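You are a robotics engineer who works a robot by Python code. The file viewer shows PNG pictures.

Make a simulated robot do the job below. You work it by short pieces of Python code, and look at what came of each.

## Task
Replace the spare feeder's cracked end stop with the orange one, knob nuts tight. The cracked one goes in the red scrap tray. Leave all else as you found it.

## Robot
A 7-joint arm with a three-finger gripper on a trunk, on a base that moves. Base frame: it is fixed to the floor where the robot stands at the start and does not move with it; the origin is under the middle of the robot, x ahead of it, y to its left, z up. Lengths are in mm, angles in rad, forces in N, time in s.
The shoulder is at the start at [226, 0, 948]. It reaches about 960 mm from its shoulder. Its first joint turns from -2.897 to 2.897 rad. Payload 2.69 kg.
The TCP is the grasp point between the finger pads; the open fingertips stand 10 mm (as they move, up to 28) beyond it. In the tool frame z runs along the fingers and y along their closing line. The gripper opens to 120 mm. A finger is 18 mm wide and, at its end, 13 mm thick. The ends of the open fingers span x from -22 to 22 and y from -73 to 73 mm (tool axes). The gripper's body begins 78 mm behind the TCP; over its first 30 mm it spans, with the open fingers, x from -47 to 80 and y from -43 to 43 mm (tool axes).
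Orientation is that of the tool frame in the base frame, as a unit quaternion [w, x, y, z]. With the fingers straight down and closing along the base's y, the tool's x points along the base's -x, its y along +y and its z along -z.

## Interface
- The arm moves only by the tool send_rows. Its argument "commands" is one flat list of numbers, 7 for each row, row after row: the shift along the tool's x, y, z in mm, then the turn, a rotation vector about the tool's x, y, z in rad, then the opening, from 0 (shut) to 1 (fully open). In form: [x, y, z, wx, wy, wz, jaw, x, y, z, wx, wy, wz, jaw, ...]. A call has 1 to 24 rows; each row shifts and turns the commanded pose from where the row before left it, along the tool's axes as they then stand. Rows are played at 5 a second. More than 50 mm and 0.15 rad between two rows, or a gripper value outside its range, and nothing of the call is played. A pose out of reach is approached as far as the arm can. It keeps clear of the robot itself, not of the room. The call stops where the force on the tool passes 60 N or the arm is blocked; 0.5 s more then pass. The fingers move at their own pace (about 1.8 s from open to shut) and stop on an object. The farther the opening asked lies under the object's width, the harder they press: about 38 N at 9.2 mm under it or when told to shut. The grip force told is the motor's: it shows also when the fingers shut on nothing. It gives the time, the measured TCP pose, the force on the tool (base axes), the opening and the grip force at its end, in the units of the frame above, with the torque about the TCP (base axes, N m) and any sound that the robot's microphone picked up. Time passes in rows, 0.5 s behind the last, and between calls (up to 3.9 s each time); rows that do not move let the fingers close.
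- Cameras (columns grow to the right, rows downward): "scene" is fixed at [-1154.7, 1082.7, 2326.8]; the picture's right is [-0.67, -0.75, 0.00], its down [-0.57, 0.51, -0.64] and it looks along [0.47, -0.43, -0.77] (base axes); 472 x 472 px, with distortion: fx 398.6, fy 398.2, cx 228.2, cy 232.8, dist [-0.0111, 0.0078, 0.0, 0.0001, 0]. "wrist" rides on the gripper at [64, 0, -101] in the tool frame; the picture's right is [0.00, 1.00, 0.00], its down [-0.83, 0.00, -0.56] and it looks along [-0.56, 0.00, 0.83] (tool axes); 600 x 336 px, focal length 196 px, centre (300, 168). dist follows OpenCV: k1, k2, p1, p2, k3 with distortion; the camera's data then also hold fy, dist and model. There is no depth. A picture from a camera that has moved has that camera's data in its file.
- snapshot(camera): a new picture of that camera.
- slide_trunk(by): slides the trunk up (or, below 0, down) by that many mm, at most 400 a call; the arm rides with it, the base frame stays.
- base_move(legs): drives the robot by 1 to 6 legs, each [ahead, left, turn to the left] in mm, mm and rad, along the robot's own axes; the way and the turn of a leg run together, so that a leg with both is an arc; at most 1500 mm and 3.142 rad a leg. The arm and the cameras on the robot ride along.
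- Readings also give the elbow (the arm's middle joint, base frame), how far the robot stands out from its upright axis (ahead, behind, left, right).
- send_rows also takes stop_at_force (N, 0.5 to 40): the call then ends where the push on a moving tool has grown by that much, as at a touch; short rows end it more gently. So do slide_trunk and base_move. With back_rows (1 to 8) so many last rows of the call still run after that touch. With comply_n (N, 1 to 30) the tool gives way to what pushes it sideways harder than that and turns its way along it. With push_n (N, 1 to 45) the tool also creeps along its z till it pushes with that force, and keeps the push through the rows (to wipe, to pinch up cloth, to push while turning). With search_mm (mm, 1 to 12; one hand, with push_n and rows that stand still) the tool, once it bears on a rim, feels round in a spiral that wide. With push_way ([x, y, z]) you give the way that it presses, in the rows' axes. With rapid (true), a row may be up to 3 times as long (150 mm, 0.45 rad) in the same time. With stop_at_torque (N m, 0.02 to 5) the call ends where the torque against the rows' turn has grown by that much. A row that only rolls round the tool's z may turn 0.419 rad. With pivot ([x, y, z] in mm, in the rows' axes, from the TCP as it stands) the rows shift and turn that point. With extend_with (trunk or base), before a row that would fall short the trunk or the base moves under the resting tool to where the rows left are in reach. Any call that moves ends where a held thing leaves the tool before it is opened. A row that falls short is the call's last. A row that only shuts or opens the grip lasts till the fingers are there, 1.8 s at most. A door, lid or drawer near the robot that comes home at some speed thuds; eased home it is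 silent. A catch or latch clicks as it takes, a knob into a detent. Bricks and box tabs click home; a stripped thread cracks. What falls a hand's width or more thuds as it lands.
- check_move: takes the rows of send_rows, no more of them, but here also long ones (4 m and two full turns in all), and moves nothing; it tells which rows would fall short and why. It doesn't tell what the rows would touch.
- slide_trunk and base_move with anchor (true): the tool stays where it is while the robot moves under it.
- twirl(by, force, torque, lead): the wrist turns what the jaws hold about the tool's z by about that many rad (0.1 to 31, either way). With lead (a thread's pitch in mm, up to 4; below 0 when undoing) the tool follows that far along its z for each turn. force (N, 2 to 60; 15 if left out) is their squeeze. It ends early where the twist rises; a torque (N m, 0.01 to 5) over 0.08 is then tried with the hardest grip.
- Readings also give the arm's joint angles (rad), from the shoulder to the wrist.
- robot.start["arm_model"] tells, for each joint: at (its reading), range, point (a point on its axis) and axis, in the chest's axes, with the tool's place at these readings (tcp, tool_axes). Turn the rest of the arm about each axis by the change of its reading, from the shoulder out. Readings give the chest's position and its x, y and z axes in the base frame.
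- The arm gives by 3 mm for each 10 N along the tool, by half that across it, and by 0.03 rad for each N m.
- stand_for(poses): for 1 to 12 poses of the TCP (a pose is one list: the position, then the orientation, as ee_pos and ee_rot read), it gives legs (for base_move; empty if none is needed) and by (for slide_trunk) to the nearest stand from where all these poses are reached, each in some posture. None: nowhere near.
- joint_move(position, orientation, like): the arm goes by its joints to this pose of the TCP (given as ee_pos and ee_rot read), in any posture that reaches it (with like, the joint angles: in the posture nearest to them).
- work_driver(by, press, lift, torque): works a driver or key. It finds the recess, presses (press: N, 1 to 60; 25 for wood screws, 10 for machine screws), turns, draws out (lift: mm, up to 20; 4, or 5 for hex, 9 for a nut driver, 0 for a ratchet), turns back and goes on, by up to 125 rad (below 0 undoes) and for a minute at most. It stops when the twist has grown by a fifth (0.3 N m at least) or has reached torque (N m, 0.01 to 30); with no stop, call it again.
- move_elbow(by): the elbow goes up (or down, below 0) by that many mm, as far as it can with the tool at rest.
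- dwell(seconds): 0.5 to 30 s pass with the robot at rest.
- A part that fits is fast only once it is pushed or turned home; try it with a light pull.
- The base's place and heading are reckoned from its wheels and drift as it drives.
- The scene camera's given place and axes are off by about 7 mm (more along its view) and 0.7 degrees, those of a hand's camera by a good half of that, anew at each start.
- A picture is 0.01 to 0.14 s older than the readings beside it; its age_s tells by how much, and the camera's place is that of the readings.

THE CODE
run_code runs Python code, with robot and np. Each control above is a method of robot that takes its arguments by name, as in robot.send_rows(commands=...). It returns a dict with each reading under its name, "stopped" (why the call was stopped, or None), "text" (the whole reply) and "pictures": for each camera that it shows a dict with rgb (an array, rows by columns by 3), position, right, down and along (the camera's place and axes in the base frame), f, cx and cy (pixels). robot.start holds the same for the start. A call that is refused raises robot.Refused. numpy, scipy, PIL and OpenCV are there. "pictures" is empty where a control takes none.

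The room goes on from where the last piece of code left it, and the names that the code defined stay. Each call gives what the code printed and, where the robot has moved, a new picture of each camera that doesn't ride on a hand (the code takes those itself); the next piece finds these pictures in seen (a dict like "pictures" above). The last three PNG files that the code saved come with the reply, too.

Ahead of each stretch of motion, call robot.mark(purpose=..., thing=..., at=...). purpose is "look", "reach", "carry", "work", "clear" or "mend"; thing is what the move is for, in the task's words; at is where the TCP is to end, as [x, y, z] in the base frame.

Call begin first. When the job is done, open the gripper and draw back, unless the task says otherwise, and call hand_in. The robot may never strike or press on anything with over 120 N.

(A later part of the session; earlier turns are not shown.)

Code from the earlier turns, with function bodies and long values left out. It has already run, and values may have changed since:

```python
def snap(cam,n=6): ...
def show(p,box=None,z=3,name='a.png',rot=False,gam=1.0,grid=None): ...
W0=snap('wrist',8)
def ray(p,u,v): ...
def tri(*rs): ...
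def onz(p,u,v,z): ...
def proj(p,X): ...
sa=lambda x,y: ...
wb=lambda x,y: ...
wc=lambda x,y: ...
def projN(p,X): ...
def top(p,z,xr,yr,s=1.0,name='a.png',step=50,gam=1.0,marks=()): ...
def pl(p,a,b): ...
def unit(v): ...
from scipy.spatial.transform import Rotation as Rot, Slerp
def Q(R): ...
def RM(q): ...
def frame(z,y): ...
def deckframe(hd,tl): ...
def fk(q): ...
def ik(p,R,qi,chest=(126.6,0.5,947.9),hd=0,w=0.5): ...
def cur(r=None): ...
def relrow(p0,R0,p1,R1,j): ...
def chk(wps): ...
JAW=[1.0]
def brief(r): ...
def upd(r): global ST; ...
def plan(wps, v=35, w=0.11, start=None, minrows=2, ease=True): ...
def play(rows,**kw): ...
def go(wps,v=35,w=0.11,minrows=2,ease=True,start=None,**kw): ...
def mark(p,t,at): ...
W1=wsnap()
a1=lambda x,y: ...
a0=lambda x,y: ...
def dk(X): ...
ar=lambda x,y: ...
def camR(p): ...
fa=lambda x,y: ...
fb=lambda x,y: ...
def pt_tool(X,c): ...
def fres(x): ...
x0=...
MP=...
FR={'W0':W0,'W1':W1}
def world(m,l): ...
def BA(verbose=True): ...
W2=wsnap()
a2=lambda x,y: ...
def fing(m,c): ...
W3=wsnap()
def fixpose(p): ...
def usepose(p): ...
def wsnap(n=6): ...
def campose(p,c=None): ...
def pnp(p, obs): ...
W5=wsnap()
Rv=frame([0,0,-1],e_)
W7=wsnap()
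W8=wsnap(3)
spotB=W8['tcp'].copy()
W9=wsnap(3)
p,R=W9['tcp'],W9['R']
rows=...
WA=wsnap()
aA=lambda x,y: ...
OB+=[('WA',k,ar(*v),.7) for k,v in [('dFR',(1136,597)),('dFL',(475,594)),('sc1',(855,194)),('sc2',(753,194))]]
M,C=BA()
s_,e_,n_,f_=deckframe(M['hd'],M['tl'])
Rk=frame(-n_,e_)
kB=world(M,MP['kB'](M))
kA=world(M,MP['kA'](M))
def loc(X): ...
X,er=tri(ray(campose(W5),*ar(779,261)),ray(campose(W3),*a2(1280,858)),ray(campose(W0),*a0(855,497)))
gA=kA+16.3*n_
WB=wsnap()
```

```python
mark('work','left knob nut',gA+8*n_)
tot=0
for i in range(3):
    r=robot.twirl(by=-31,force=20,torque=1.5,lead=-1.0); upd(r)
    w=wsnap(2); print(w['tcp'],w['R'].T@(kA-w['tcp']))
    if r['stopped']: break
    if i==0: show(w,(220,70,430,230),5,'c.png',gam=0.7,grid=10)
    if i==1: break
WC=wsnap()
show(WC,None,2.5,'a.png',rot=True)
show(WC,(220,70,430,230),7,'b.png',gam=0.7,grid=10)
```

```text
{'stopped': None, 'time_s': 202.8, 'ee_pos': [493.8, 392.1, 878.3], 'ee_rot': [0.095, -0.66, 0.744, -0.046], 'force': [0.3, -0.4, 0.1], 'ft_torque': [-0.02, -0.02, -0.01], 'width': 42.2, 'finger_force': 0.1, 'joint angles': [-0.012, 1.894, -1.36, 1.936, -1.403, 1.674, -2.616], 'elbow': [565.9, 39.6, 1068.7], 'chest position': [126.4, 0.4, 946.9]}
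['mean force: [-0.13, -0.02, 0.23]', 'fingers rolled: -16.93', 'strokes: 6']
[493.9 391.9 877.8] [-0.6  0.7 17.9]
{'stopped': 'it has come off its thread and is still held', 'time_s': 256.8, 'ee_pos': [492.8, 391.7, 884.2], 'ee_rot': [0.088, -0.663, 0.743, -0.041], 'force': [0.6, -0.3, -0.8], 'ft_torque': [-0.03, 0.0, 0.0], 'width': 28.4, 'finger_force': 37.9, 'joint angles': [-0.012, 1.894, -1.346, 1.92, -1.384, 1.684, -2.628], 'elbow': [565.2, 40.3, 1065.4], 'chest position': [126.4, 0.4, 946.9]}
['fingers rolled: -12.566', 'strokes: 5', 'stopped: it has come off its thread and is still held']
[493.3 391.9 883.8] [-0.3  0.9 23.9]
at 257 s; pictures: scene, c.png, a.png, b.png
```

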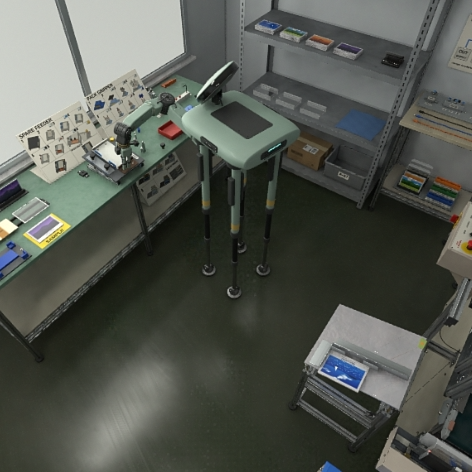

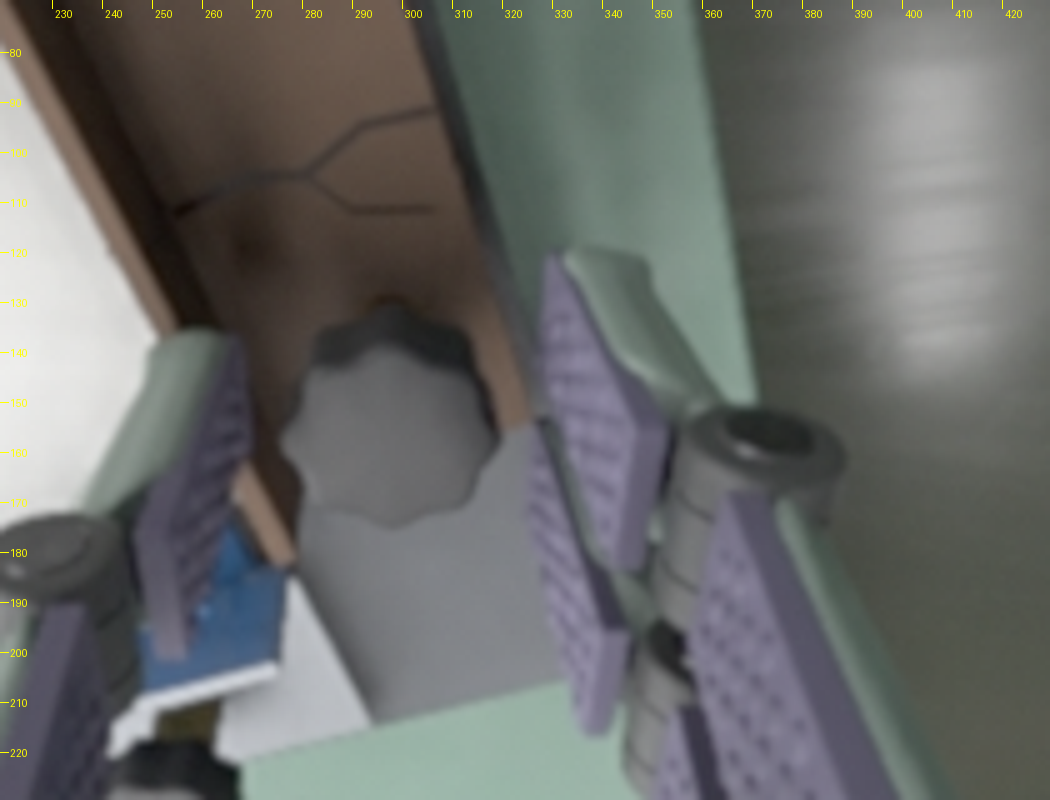

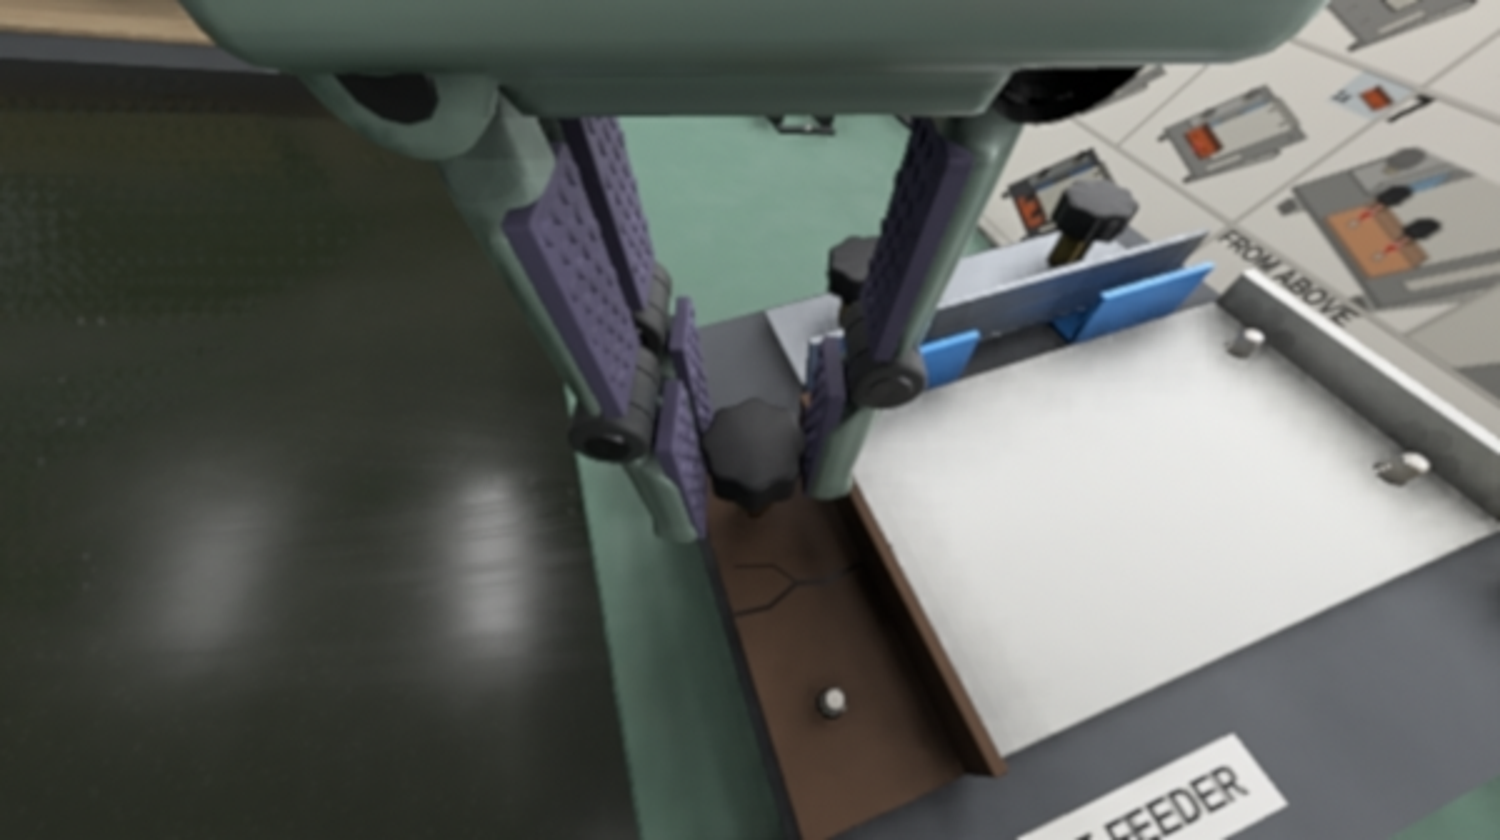

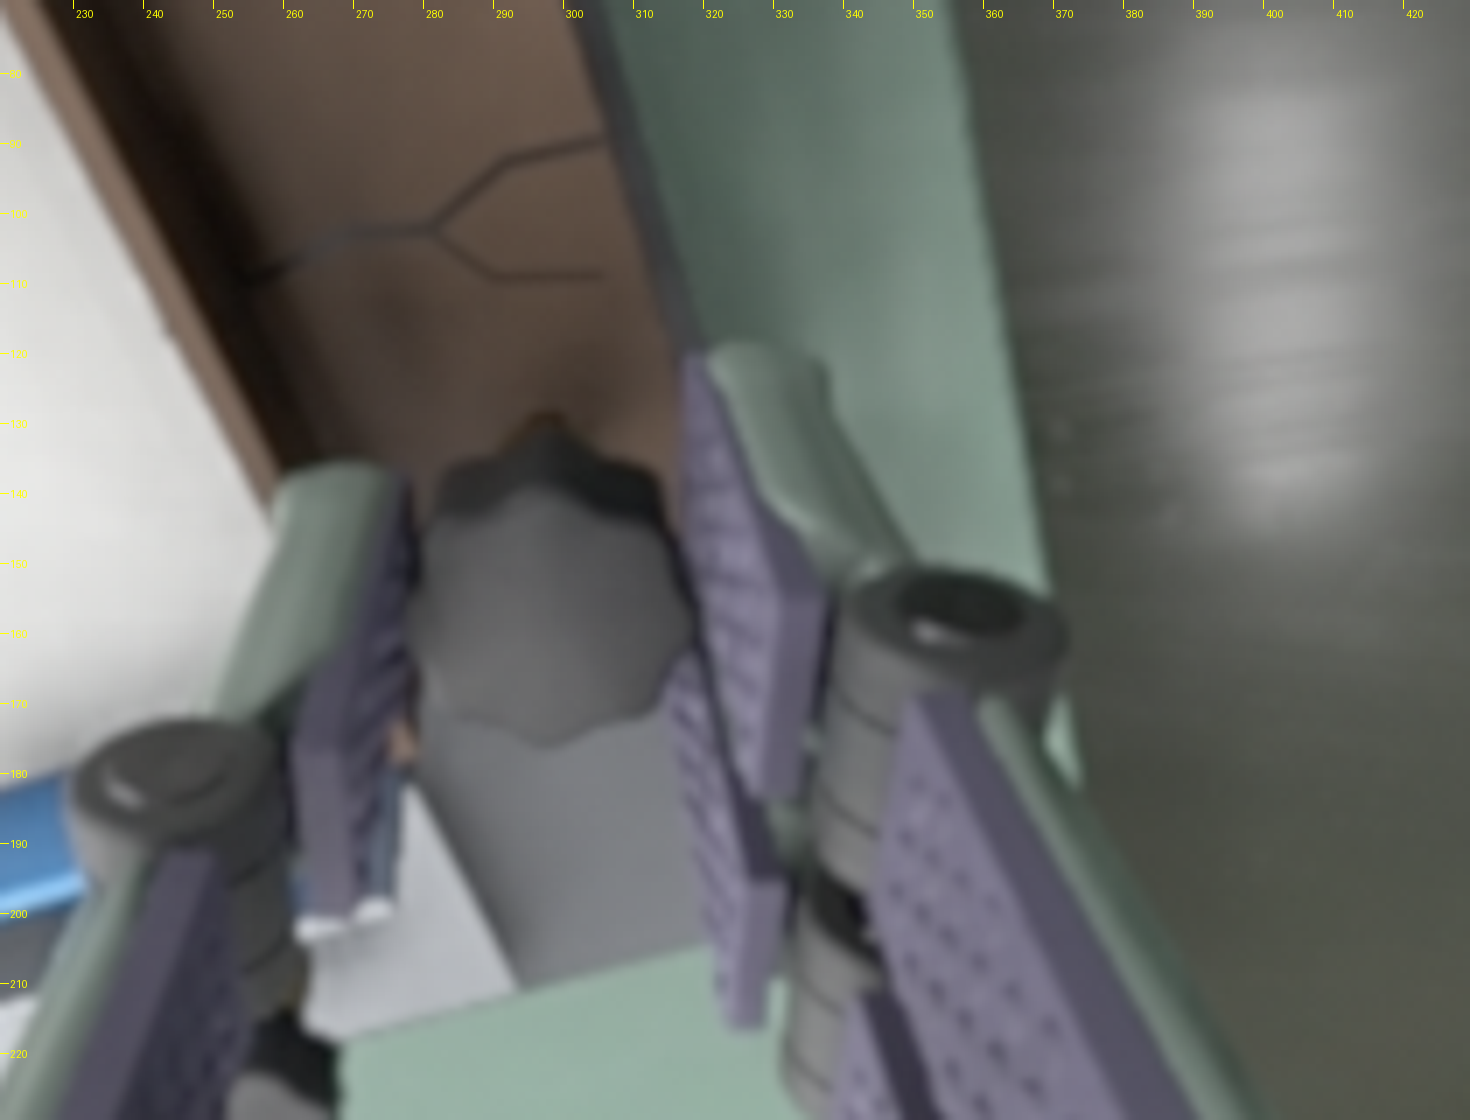

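```python
JAW[0]=0.15
spotA=np.array([551,170,827.5])
p,R=WC['tcp'],WC['R']
mark('carry','left knob nut',spotA)
def mid(Ra,Rb,t): return Ra@Rot.from_rotvec(t*Rot.from_matrix(Ra.T@Rb).as_rotvec()).as_matrix()
rows=plan([(p+28*n_,R,None)],v=12,start=(p,R),ease=False)
rows+=plan([(np.array([505,290,922.]),mid(R,Rv,.4),None),(spotA+[-10,25,78],mid(R,Rv,.9),None),(spotA+[-1,3,50],Rv,None),(spotA+[0,0,28],Rv,None),(spotA+[0,0,6],Rv,None)],v=32,w=0.135,start=(p+28*n_,R))
print(len(rows), robot.check_move(commands=sum(rows,[]))['text'])
r=play(rows)
if not r['stopped']:
    r=play([[0,0,1.2,0,0,0,0.15]]*10,stop_at_force=2.5)
WD=wsnap(3); print(WD['tcp'])
show(WD,None,2.5,'a.png',rot=True)
```

```text
16 every row is in reach
{'stopped': None, 'time_s': 260.4, 'ee_pos': [551.1, 169.5, 834.3], 'ee_rot': [0.0, -0.113, 0.994, 0.0], 'force': [0.0, -0.1, 0.3], 'ft_torque': [0.06, -0.02, -0.01], 'width': 28.4, 'finger_force': 37.5, 'joint angles': [0.667, 1.798, -1.321, 2.21, -1.241, 1.628, -1.787], 'elbow': [522.1, -188.0, 1036.0], 'chest position': [126.4, 0.4, 946.9]}
["joints allow a turn about the tool's z of: [4.887, -1.222]"]
{'stopped': "stopped in row 8: the force on the tool changed by as much as was asked; the commanded pose now lies on the row's line, as far along as the tool got", 'time_s': 262.5, 'ee_pos': [550.6, 169.9, 826.7], 'ee_rot': [0.0, -0.113, 0.994, 0.0], 'force': [-0.2, 0.0, 0.4], 'ft_torque': [-0.02, 0.02, -0.02], 'width': 28.4, 'finger_force': 37.7, 'joint angles': [0.668, 1.789, -1.339, 2.218, -1.258, 1.62, -1.785], 'elbow': [522.8, -191.6, 1033.0], 'chest position': [126.4, 0.4, 946.9]}
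["joints allow a turn about the tool's z of: [4.887, -1.222]", "stopped in row 8: the force on the tool changed by as much as was asked; the commanded pose now lies on the row's line, as far along as the tool got"]
[550.9 168.8 825.7]
at 262 s; pictures: scene, a.png
```

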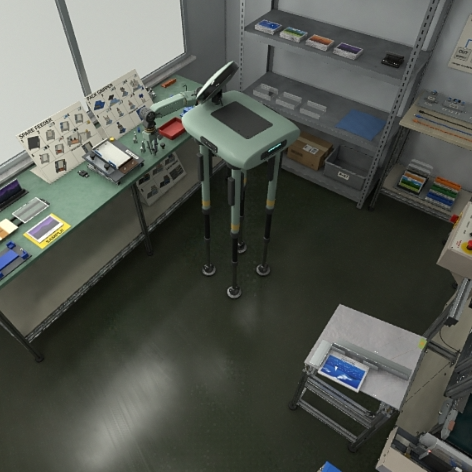

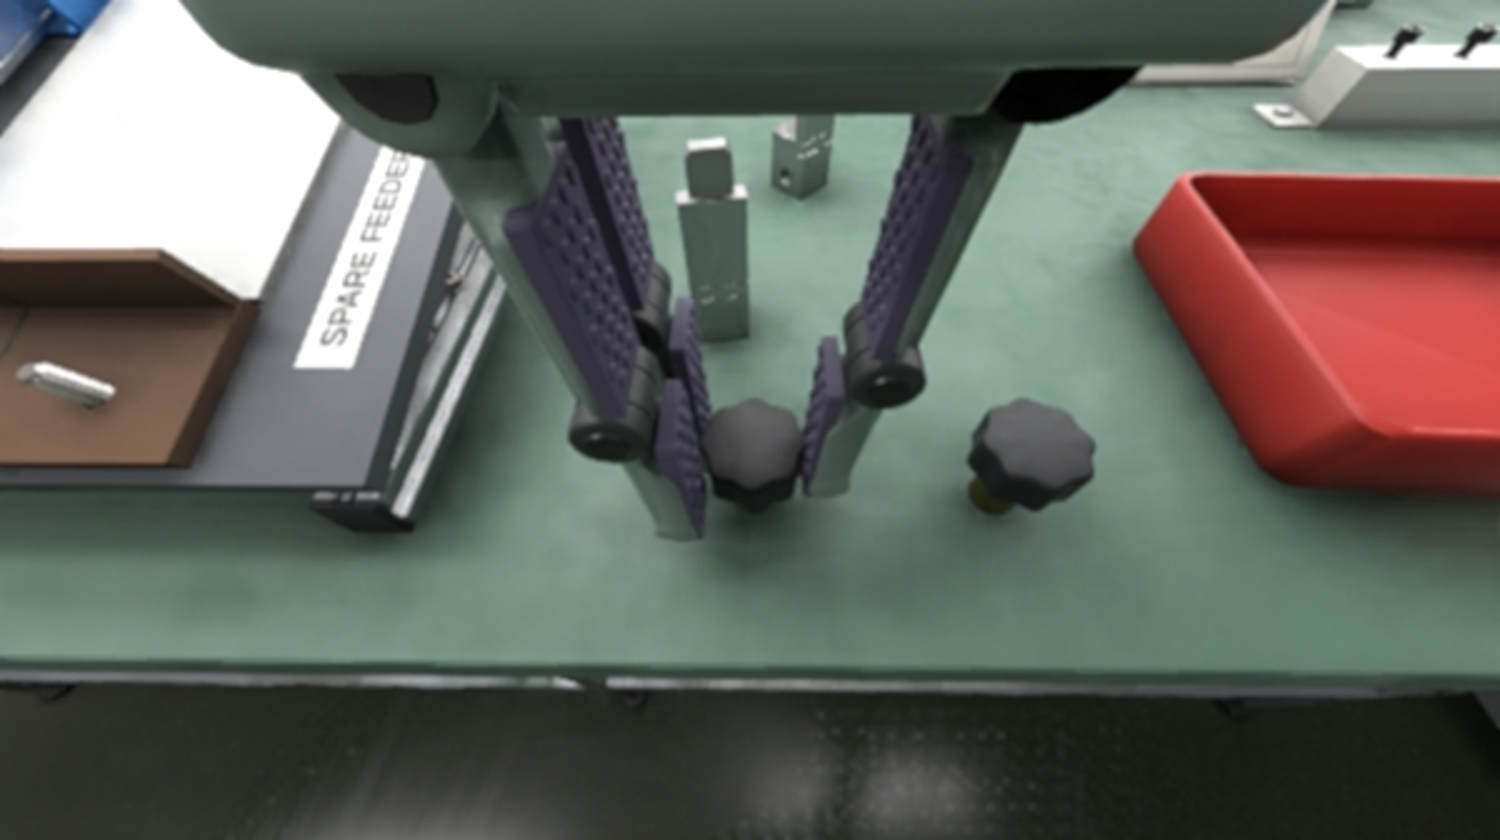

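```python
spotA=WD['tcp'].copy()
ZB=780.
c1=campose(W1);c7=campose(W7);cD=campose(WD)
ob=lambda x,y:(110-x/12,280-y/12)
print('orange',onz(c1,*ob(800,545),ZB),onz(c1,*ob(1285,545),ZB),onz(c1,*ob(640,457),ZB+5),onz(campose(W0),*wc(1080,152),ZB))
print('tray',tri(ray(c7,*ar(990,210)),ray(cD,*ar(1185,175))),tri(ray(c7,*ar(1062,462)),ray(cD,*ar(1375,432))))
print([onz(c7,*ar(*v),817) for v in [(990,210),(1062,462),(1375,218)]],[onz(c7,*ar(*v),783) for v in [(1008,272),(1305,277)]])
Rw=frame(-n_,s_)
gW=world(M,(M['sW']+1.5,M['sp']/2,40))
mark('clear','left knob nut',spotA+[0,0,40])
play([[0,0,0,0,0,0,42/120]])
WE=wsnap(3)
p,R=WE['tcp'],WE['R']
mark('reach','cracked end stop',gW)
rows=plan([(p+[0,0,32],R,None),(p+[-10,20,78],mid(R,Rw,.15),None),(gW+48*n_-50*e_,mid(R,Rw,.8),30),(gW+38*n_,Rw,24),(gW+22*n_,Rw,24)],v=34,w=0.135,start=(p,R))
print(len(rows), robot.check_move(commands=sum(rows,[]))['text'])
play(rows)
WF=wsnap(); print(WF['tcp'],loc(WF['tcp']))
show(WF,None,2.5,'a.png',rot=True)
show(WF,(190,60,400,240),6,'b.png',gam=0.7,grid=10)
```

```text
orange [1135.6 -329.9  780. ] [1162.9 -449.2  780. ] [1176.2 -314.4  785. ] [1152.  -440.8  780. ]
tray (array([721.7,  23.3, 811. ]), [0.6, 0.6]) (array([591.7,   8.3, 814.1]), [0.2, 0.2])
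[array([710.4,  25.9, 817. ]), array([589.5,   9.9, 817. ]), array([ 739.7, -127.5,  817. ])] [array([717.5,   4.4, 783. ]), array([ 745.2, -131.9,  783. ])]
{'stopped': None, 'time_s': 263.2, 'ee_pos': [550.6, 169.9, 826.7], 'ee_rot': [0.0, -0.113, 0.994, 0.0], 'force': [-0.7, -0.1, 0.2], 'ft_torque': [-0.03, 0.0, 0.03], 'width': 41.9, 'finger_force': 0.0, 'joint angles': [0.668, 1.789, -1.339, 2.218, -1.258, 1.62, -1.785], 'elbow': [522.8, -191.6, 1033.0], 'chest position': [126.4, 0.4, 946.9]}
['mean force: [0.03, -0.26, -0.04]', "joints allow a turn about the tool's z of: [4.887, -1.222]"]
15 every row is in reach
{'stopped': None, 'time_s': 266.8, 'ee_pos': [524.9, 368.6, 889.0], 'ee_rot': [0.07, 0.621, 0.776, 0.087], 'force': [-0.3, 0.8, -0.3], 'ft_torque': [-0.02, -0.01, 0.02], 'width': 24.5, 'finger_force': 0.0, 'joint angles': [0.084, 1.955, -1.37, 1.932, -1.363, 1.635, 0.094], 'elbow': [558.6, 9.2, 1090.3], 'chest position': [126.4, 0.4, 947.4]}
["joints allow a turn about the tool's z of: [2.967, -2.967]"]
[524.  369.7 889. ] [26.8 32.6 62.8]
at 267 s; pictures: scene, a.png, b.png
```

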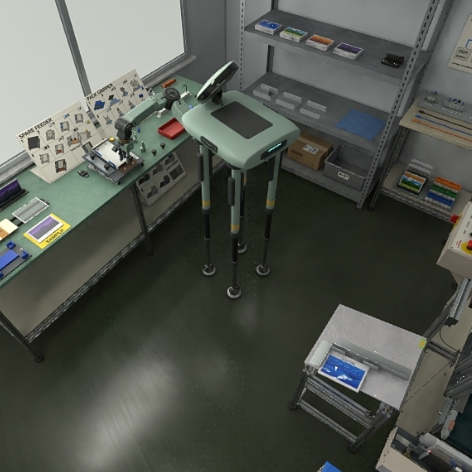

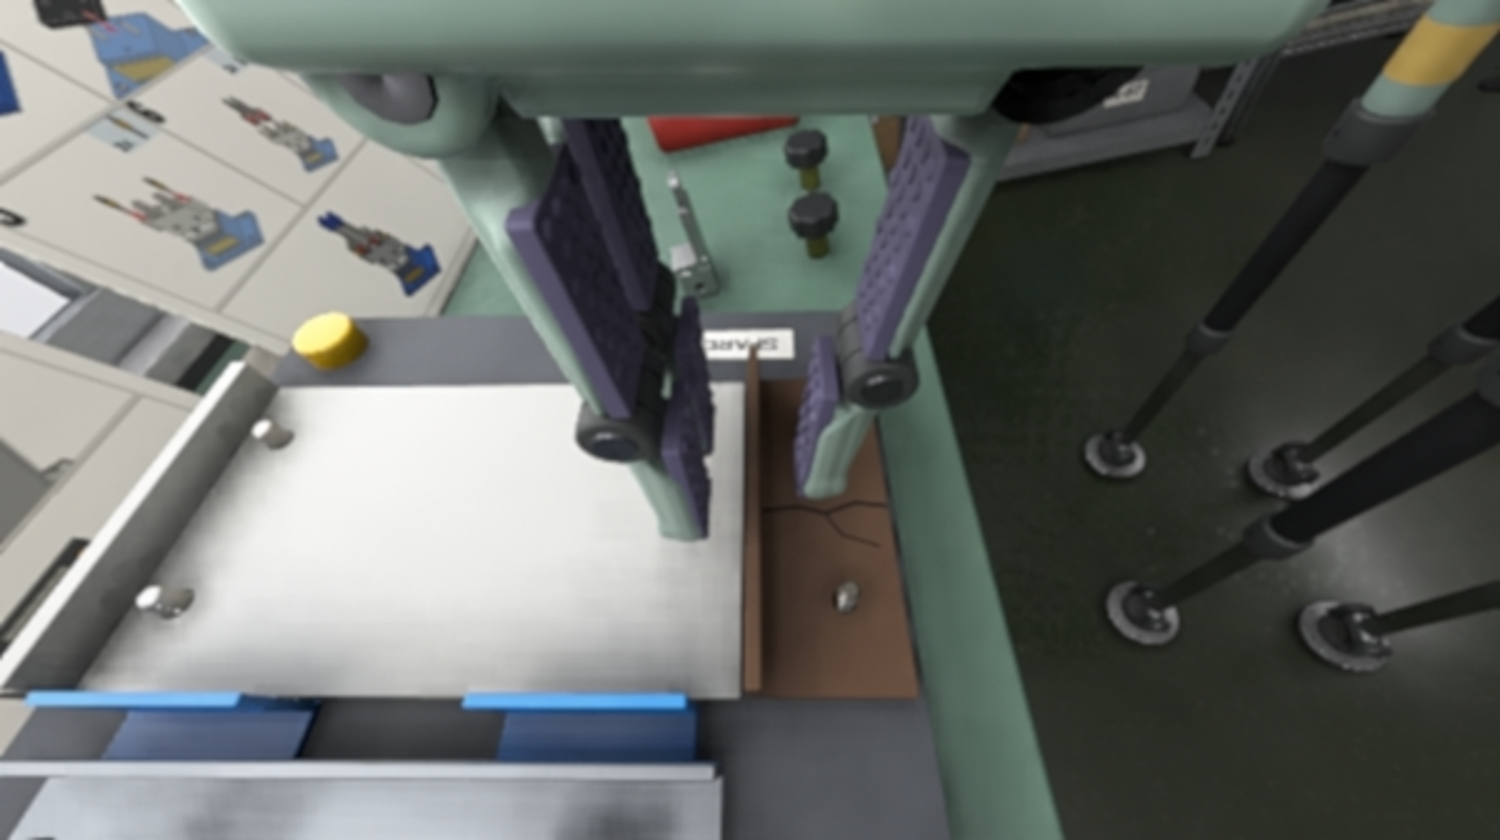

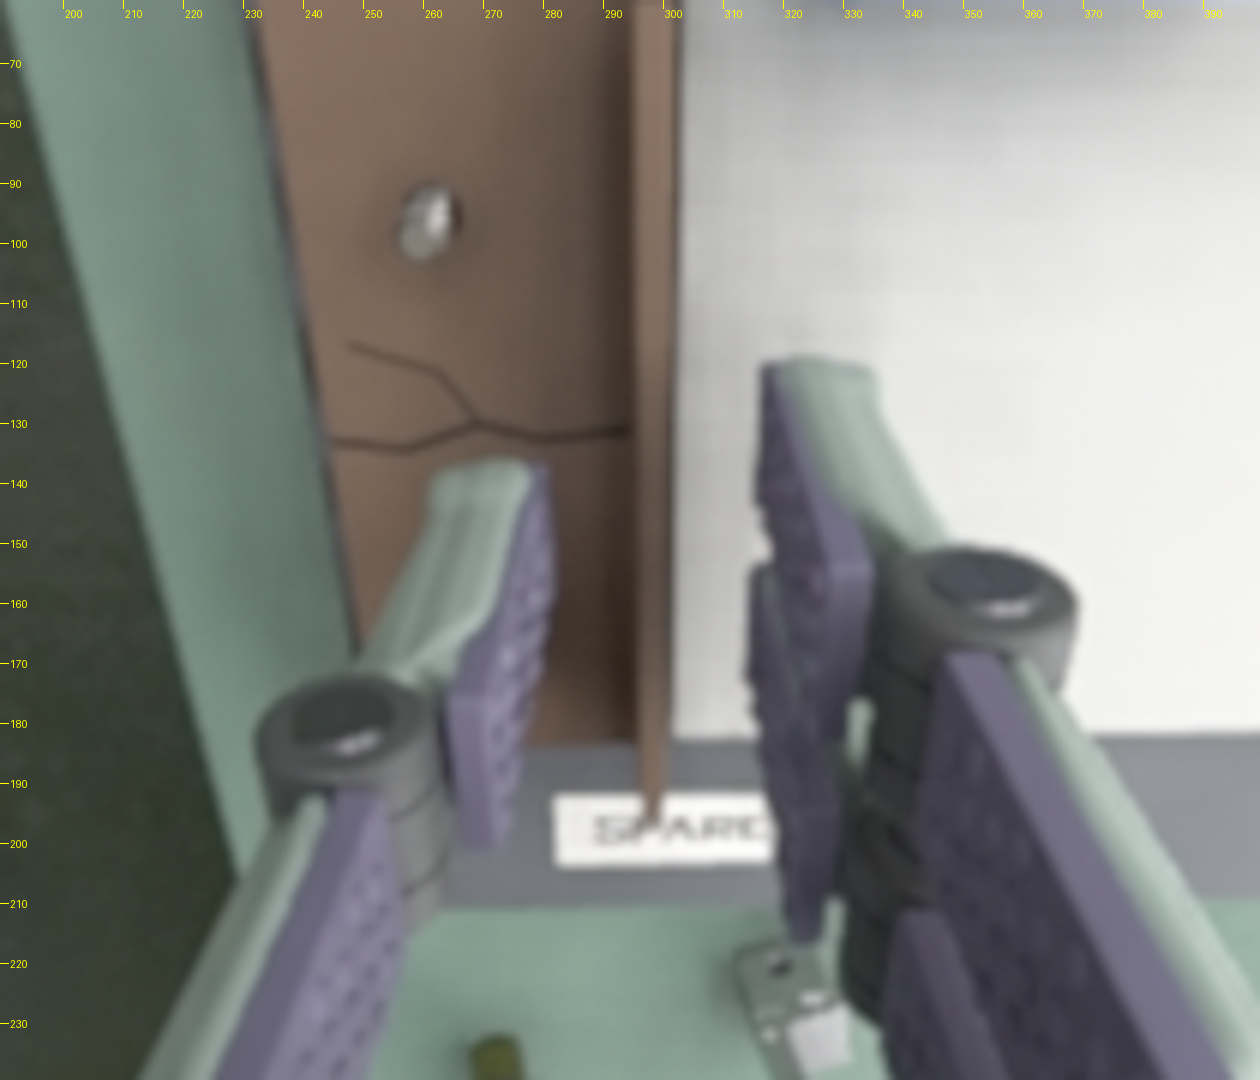

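```python
aF=lambda x,y:(190+x/6,60+y/6)
FR['WF']=WF; FR['WC']=WC; FR['WD']=WD; FR['WB']=WB
x0.update(pS=30,pE=-25,pH=4); MP['pl']=lambda m:(m['pS'],m['pE'],m['pH'])
MP['wLf']=lambda m:(m['sW'],m['eL'],m['hW'])
OB+=[('WF',k,aF(*v),sg) for k,v,sg in [('sA',(421,240),.6),('l1',(556,867),.4),('l2',(553,795),.4),('pl',(675,738),.5),('wRm',(651,826),.7)]]
OB+=[('WF',k,ar(*v),.7) for k,v in [('flL',(917,696)),('wLm',(753,689)),('sc1',(260,428)),('sc2',(147,598))]]
OB+=[('WC',k,ar(*v),.7) for k,v in [('sB',(835,700)),('pl',(1003,757)),('wRb',(1007,771)),('l4',(1235,734)),('l3',(1288,803)),('sc1',(1417,462)),('sc2',(1255,337))]]
OB+=[('WD',k,ar(*v),.8) for k,v in [('sB',(25,373)),('flR',(174,464)),('dFR',(367,487)),('l1',(352,368)),('l2',(294,367)),('wRb',(160,250))]]
OB+=[('W5','pl',a2(212,322),.5)]
OB+=[('WB',k,aA(*v),sg) for k,v,sg in [('kA',(905,607),.3),('flR',(106,298),.5),('flL',(1139,304),.5),('wRf',(157,730),.5),('wR0',(222,638),.6),('l2',(73,511),.4),('l3',(162,1008),.4),('l4',(264,1008),.4),('sB',(338,502),.4)]]
M,C=BA()
s_,e_,n_,f_=deckframe(M['hd'],M['tl']); Rk=frame(-n_,e_); Rw=frame(-n_,s_)
print(loc(WF['tcp']))
show(WC,(245,35,290,80),20,'a.png',gam=0.6,grid=5)
show(WF,(240,75,285,120),20,'b.png',gam=0.6,grid=5)
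show(WD,(540,160,600,205),20,'c.png',gam=0.6,grid=5)
```

```text
ox=519.2(0.4) oy=335.2(0.2) oz=820.9(0.7) hd=13.0(0.1) tl=12.4(0.2) sp=62.3(0.2) hk=40.3(0.5) tf=4.7(0.3) sF=-18.1(0.2) eR=-25.8(0.2) eL=88.5(0.3) sW=26.6(0.3) hW=25.6(0.3) tW=2.8(0.3) dS=-21.8(0.3) dR=-71.0(0.3) dL=158.4(0.6) lS0=10.3(0.2) lS1=101.6(0.5) lE0=-59.0(0.2) lE1=-42.0(0.2) scS=216.8(1.0) scE0=-0.1(0.4) scE1=62.5(0.4) scH=8.8(1.0) zt100=16.9(0.4) zt56=25.7(0.4) Lp=45.9(0.3) hw=8.9(0.1) hwb=8.7(0.1) cx=12.9(0.1) dw=0.1(0.2) dwb=2.0(0.2) up5=2.6(0.6) hs=18.9(0.4) pS=33.7(0.4) pE=-26.3(0.3) pH=3.6(0.7)
cam [4.925, -0.2813, 0.9952, -0.0038, 0.0107, -0.001] [0.3307, 0.2175, 0.6261, 0.0015, 0.0015, 0.0013] cost 315.1550245333465 230
big [('WF', 'pl', array([2.6, 0.8])), ('WC', 'pl', array([ 7.1, -3.6])), ('WC', 'l4', array([0.1, 2.1])), ('WC', 'l3', array([-2.4, -1. ])), ('WD', 'dFR', array([2.1, 1.1])), ('W5', 'pl', array([-4.2,  2.7]))]
[26.8 32.5 63.8]
at 267 s; pictures: a.png, b.png, c.png
```

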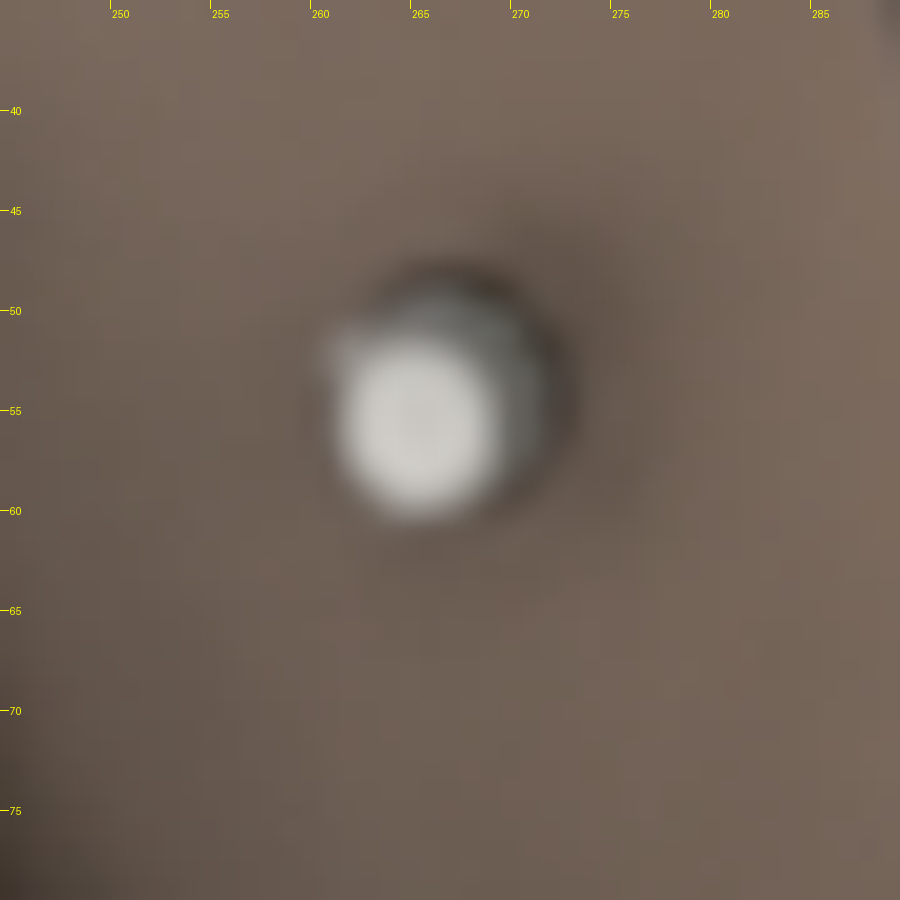

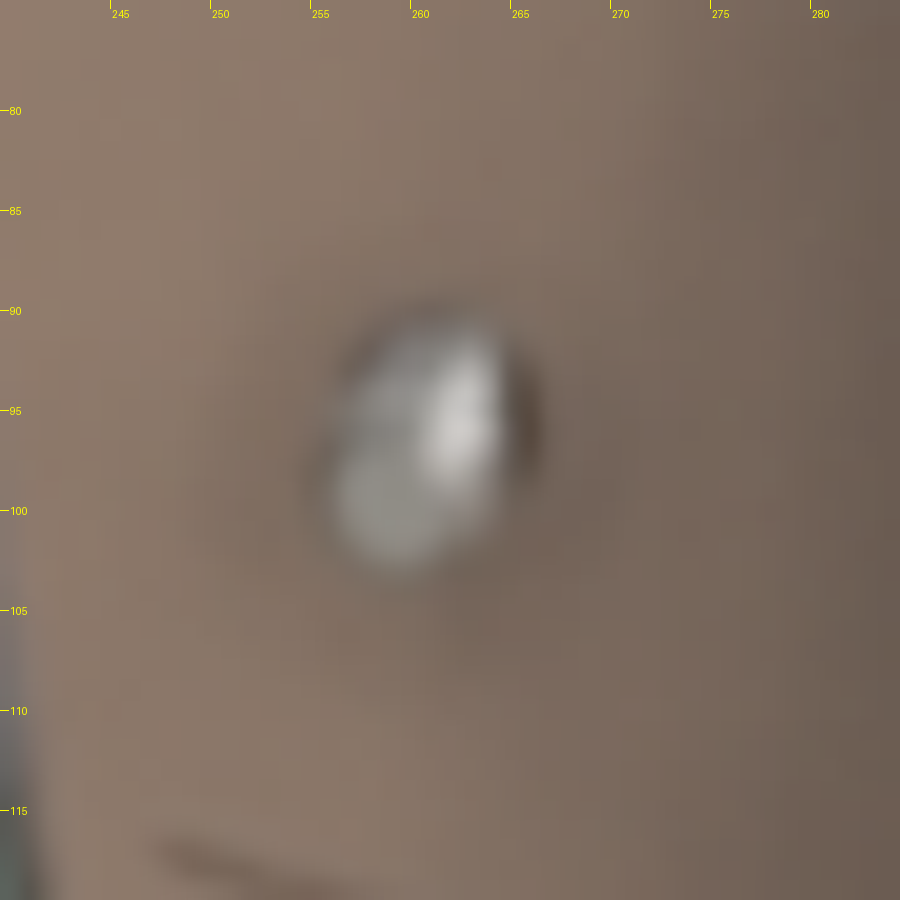

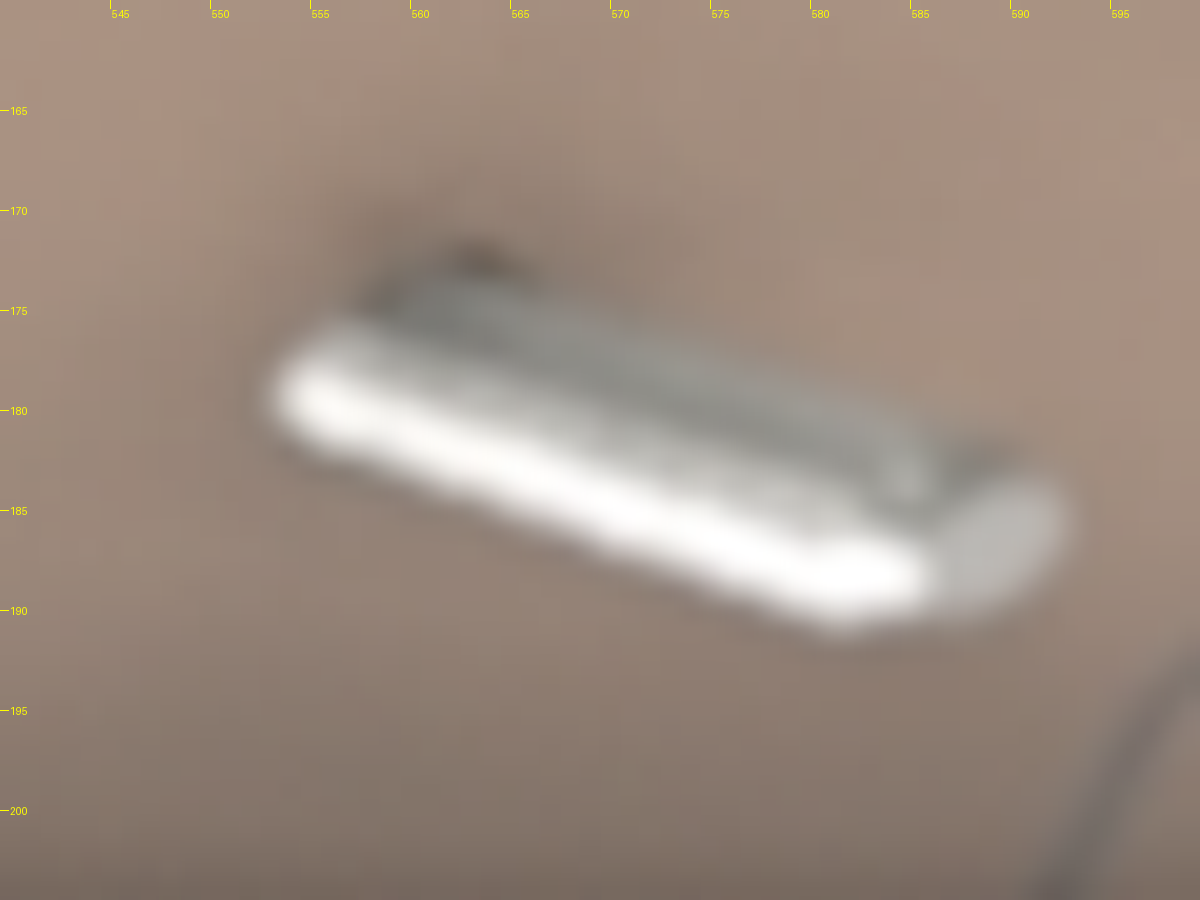

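```python
OB=[o for o in OB if not(o[0]=='WC' and o[1]=='pl')]
M,C=BA()
s_,e_,n_,f_=deckframe(M['hd'],M['tl']); Rk=frame(-n_,e_); Rw=frame(-n_,s_)
gW=world(M,(M['sW']+M['tW']/2,M['sp']/2,40))
mark('reach','cracked end stop',gW)
r=go([(gW,Rw,16)],v=9,start=(WF['tcp'],WF['R']),stop_at_force=8)
WG=wsnap(3); print(loc(WG['tcp']))
if not r['stopped']:
    r=play([[0,0,0,0,0,0,0.0]]*2)
WH=wsnap(); print(loc(WH['tcp']),np.degrees(Rot.from_matrix(WH['R'].T@Rw).as_rotvec()))
show(WH,None,2.5,'a.png',rot=True)
show(WH,(190,40,400,240),6,'b.png',gam=0.7,grid=10)
```

```text
ox=519.1(0.4) oy=335.2(0.2) oz=821.1(0.7) hd=13.1(0.1) tl=12.5(0.2) sp=62.3(0.2) hk=40.3(0.5) tf=4.7(0.3) sF=-18.2(0.2) eR=-25.8(0.2) eL=88.5(0.3) sW=26.5(0.3) hW=25.6(0.3) tW=3.0(0.3) dS=-21.9(0.3) dR=-71.0(0.3) dL=158.4(0.6) lS0=10.2(0.2) lS1=101.6(0.5) lE0=-59.0(0.2) lE1=-42.0(0.2) scS=216.5(1.0) scE0=-0.2(0.4) scE1=62.3(0.4) scH=8.7(1.0) zt100=16.9(0.4) zt56=25.7(0.4) Lp=45.9(0.3) hw=8.9(0.1) hwb=8.7(0.1) cx=12.9(0.1) dw=0.1(0.2) dwb=2.0(0.2) up5=2.4(0.6) hs=18.9(0.4) pS=31.8(0.4) pE=-26.5(0.4) pH=2.3(0.8)
cam [4.994, -0.3745, 0.9079, -0.0039, 0.0112, -0.0012] [0.331, 0.2179, 0.6264, 0.0015, 0.0015, 0.0013] cost 202.6376241378019 228
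big [('WD', 'dFR', array([2.1, 1.1]))]
{'stopped': None, 'time_s': 268.6, 'ee_pos': [531.9, 368.7, 867.5], 'ee_rot': [0.07, 0.618, 0.779, 0.086], 'force': [-0.9, -0.4, 0.3], 'ft_torque': [0.0, 0.0, -0.02], 'width': 15.7, 'finger_force': 0.1, 'joint angles': [0.087, 1.927, -1.408, 1.944, -1.401, 1.604, 0.084], 'elbow': [560.6, 4.6, 1077.9], 'chest position': [126.4, 0.4, 947.4]}
["joints allow a turn about the tool's z of: [2.967, -2.967]"]
[30.  31.1 40.5]
{'stopped': None, 'time_s': 269.8, 'ee_pos': [531.5, 368.6, 867.2], 'ee_rot': [0.069, 0.618, 0.778, 0.085], 'force': [-1.7, -0.4, 0.1], 'ft_torque': [-0.01, 0.05, -0.07], 'width': 3.8, 'finger_force': 35.4, 'joint angles': [0.087, 1.927, -1.408, 1.944, -1.4, 1.606, 0.086], 'elbow': [560.6, 4.6, 1077.9], 'chest position': [126.3, 0.4, 947.4]}
['mean force: [-0.95, -0.35, -0.18]', "joints allow a turn about the tool's z of: [2.967, -2.967]"]
[27.7 31.  40.9] [ 0.1 -0.   0.1]
at 270 s; pictures: scene, a.png, b.png
```

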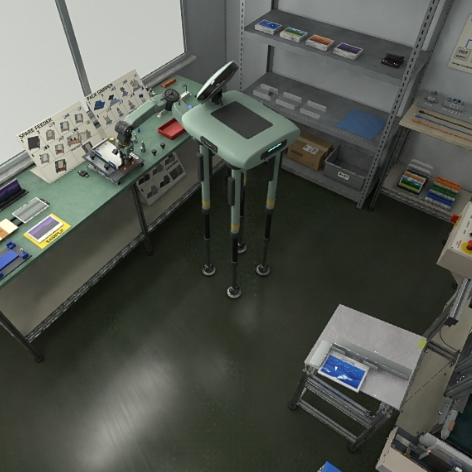

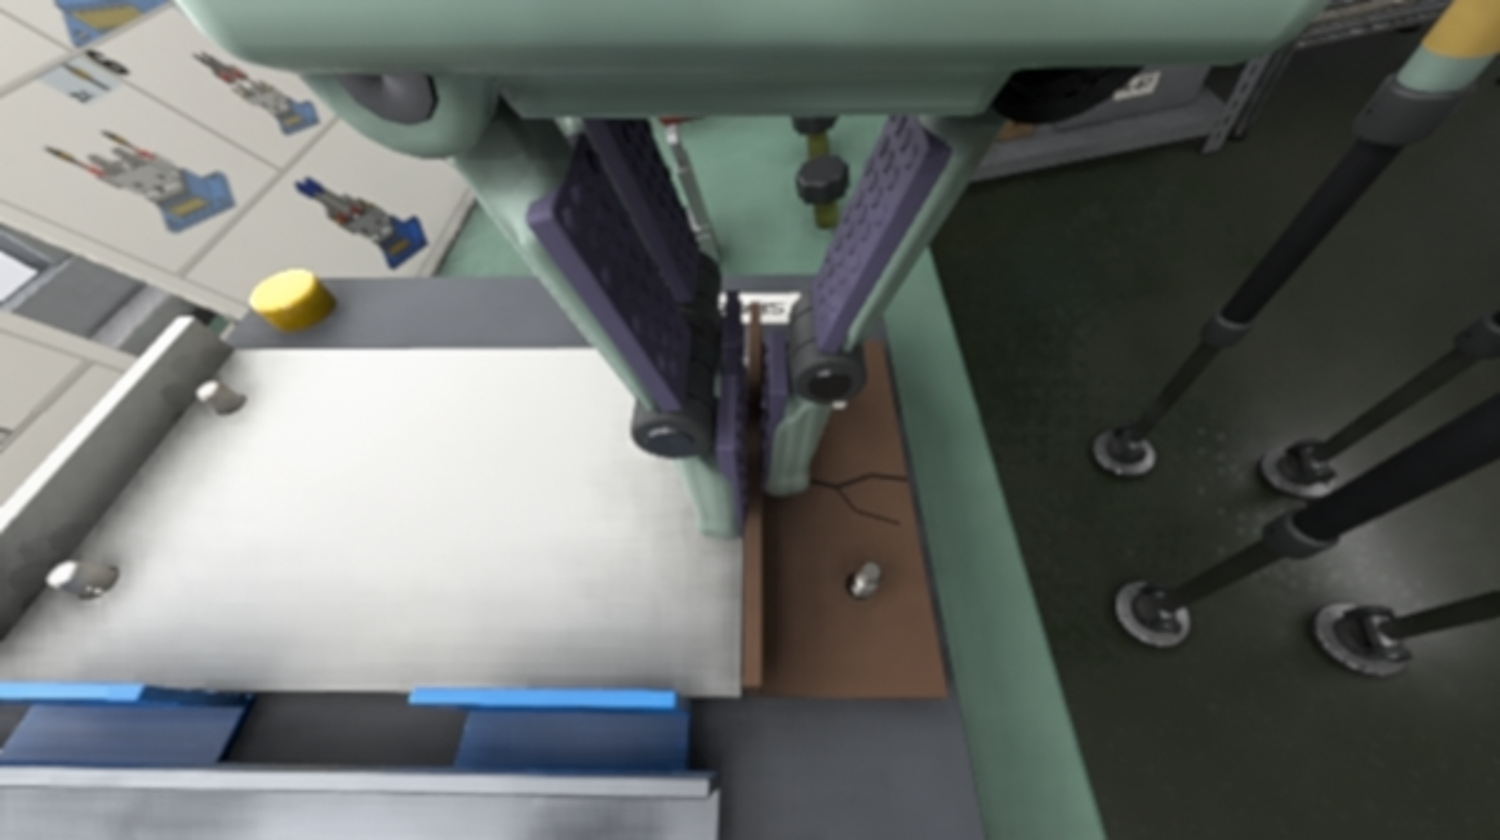

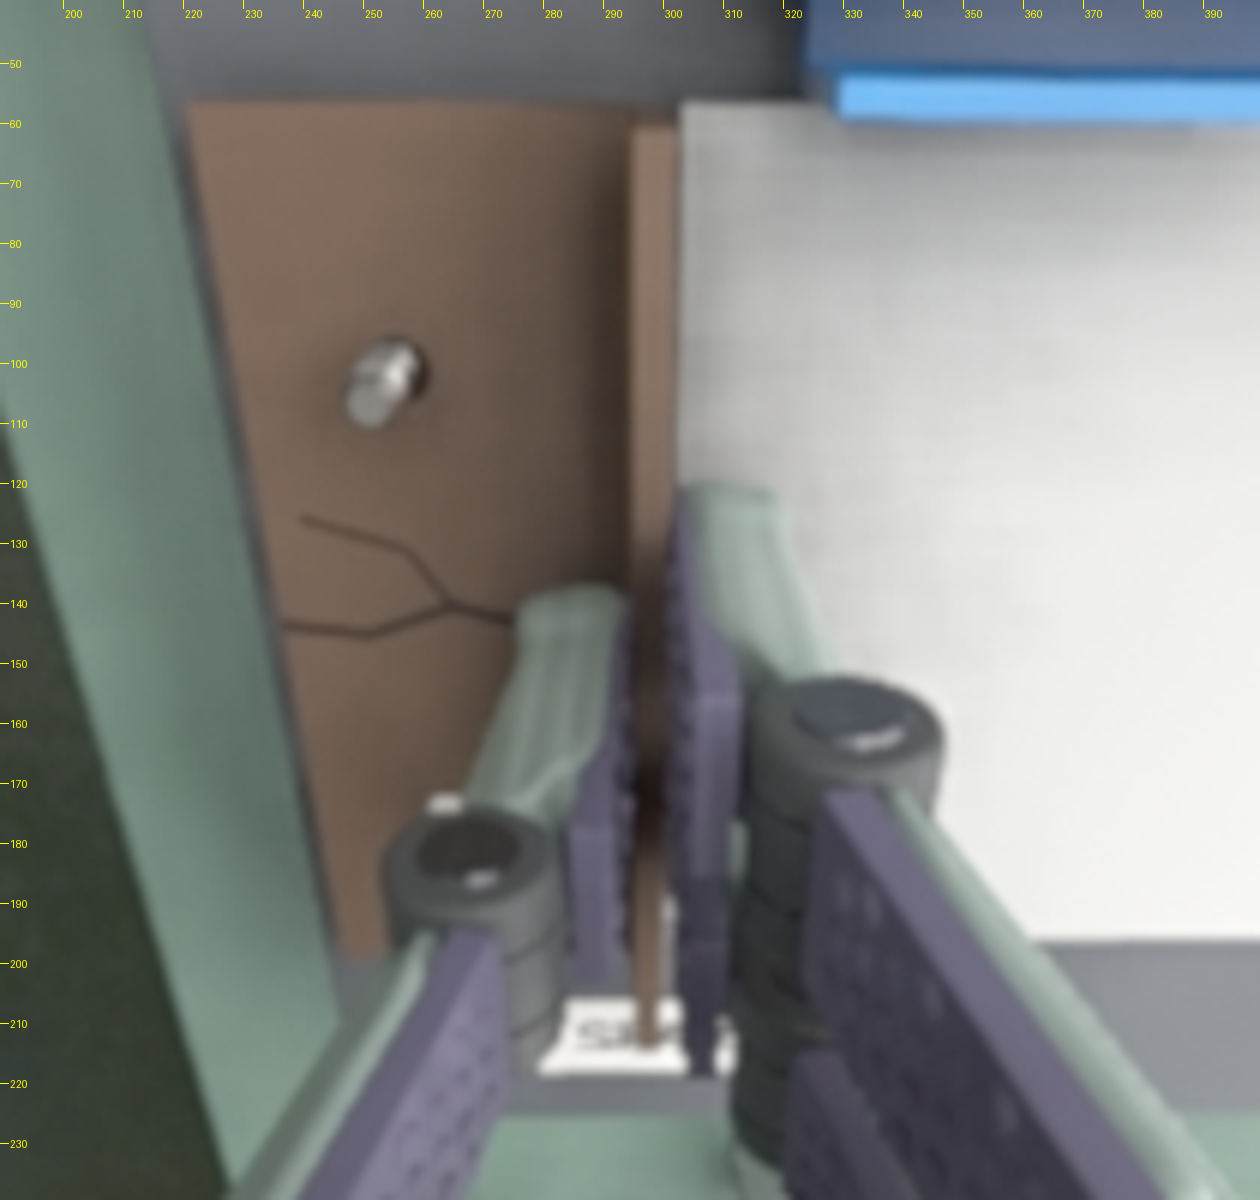

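```python
JAW[0]=0.0
c7=campose(W7);cD=campose(WD);c0=campose(W0)
TC=np.array([onz(c7,*ar(987,208),813),onz(c7,*ar(1062,465),813),onz(c7,*ar(1378,216),813),onz(c0,*wc(1127,740),813)]); print(TC,TC.mean(0))
top(c7,813,(540,800),(-190,70),3,'c.png',20,marks=TC)
mark('carry','cracked end stop',[690,-58,824])
p,R=WH['tcp'],WH['R']
r=play([[0,0,-3,0,0,0,0]]*2+[[0,0,-4.5,0,0,0,0]]*4,stop_at_force=12)
WI=wsnap(); print(loc(WI['tcp']))
show(WI,None,2.5,'a.png',rot=True)
show(WI,(190,40,400,240),6,'b.png',gam=0.7,grid=10)
```

```text
[[ 718.4   25.4  813. ]
 [ 591.2    7.6  813. ]
 [ 749.  -136.1  813. ]
 [ 624.9 -155.6  813. ]] [670.9 -64.7 813. ]
{'stopped': None, 'time_s': 271.5, 'ee_pos': [528.1, 367.1, 890.2], 'ee_rot': [0.068, 0.619, 0.778, 0.086], 'force': [0.0, -0.1, -0.9], 'ft_torque': [-0.01, -0.02, 0.0], 'width': 3.8, 'finger_force': 35.4, 'joint angles': [0.089, 1.955, -1.367, 1.929, -1.36, 1.634, 0.077], 'elbow': [557.8, 4.1, 1088.5], 'chest position': [126.4, 0.4, 947.4]}
["joints allow a turn about the tool's z of: [2.967, -2.967]"]
[29.6 30.1 63.5]
at 272 s; pictures: scene, c.png, a.png, b.png
```

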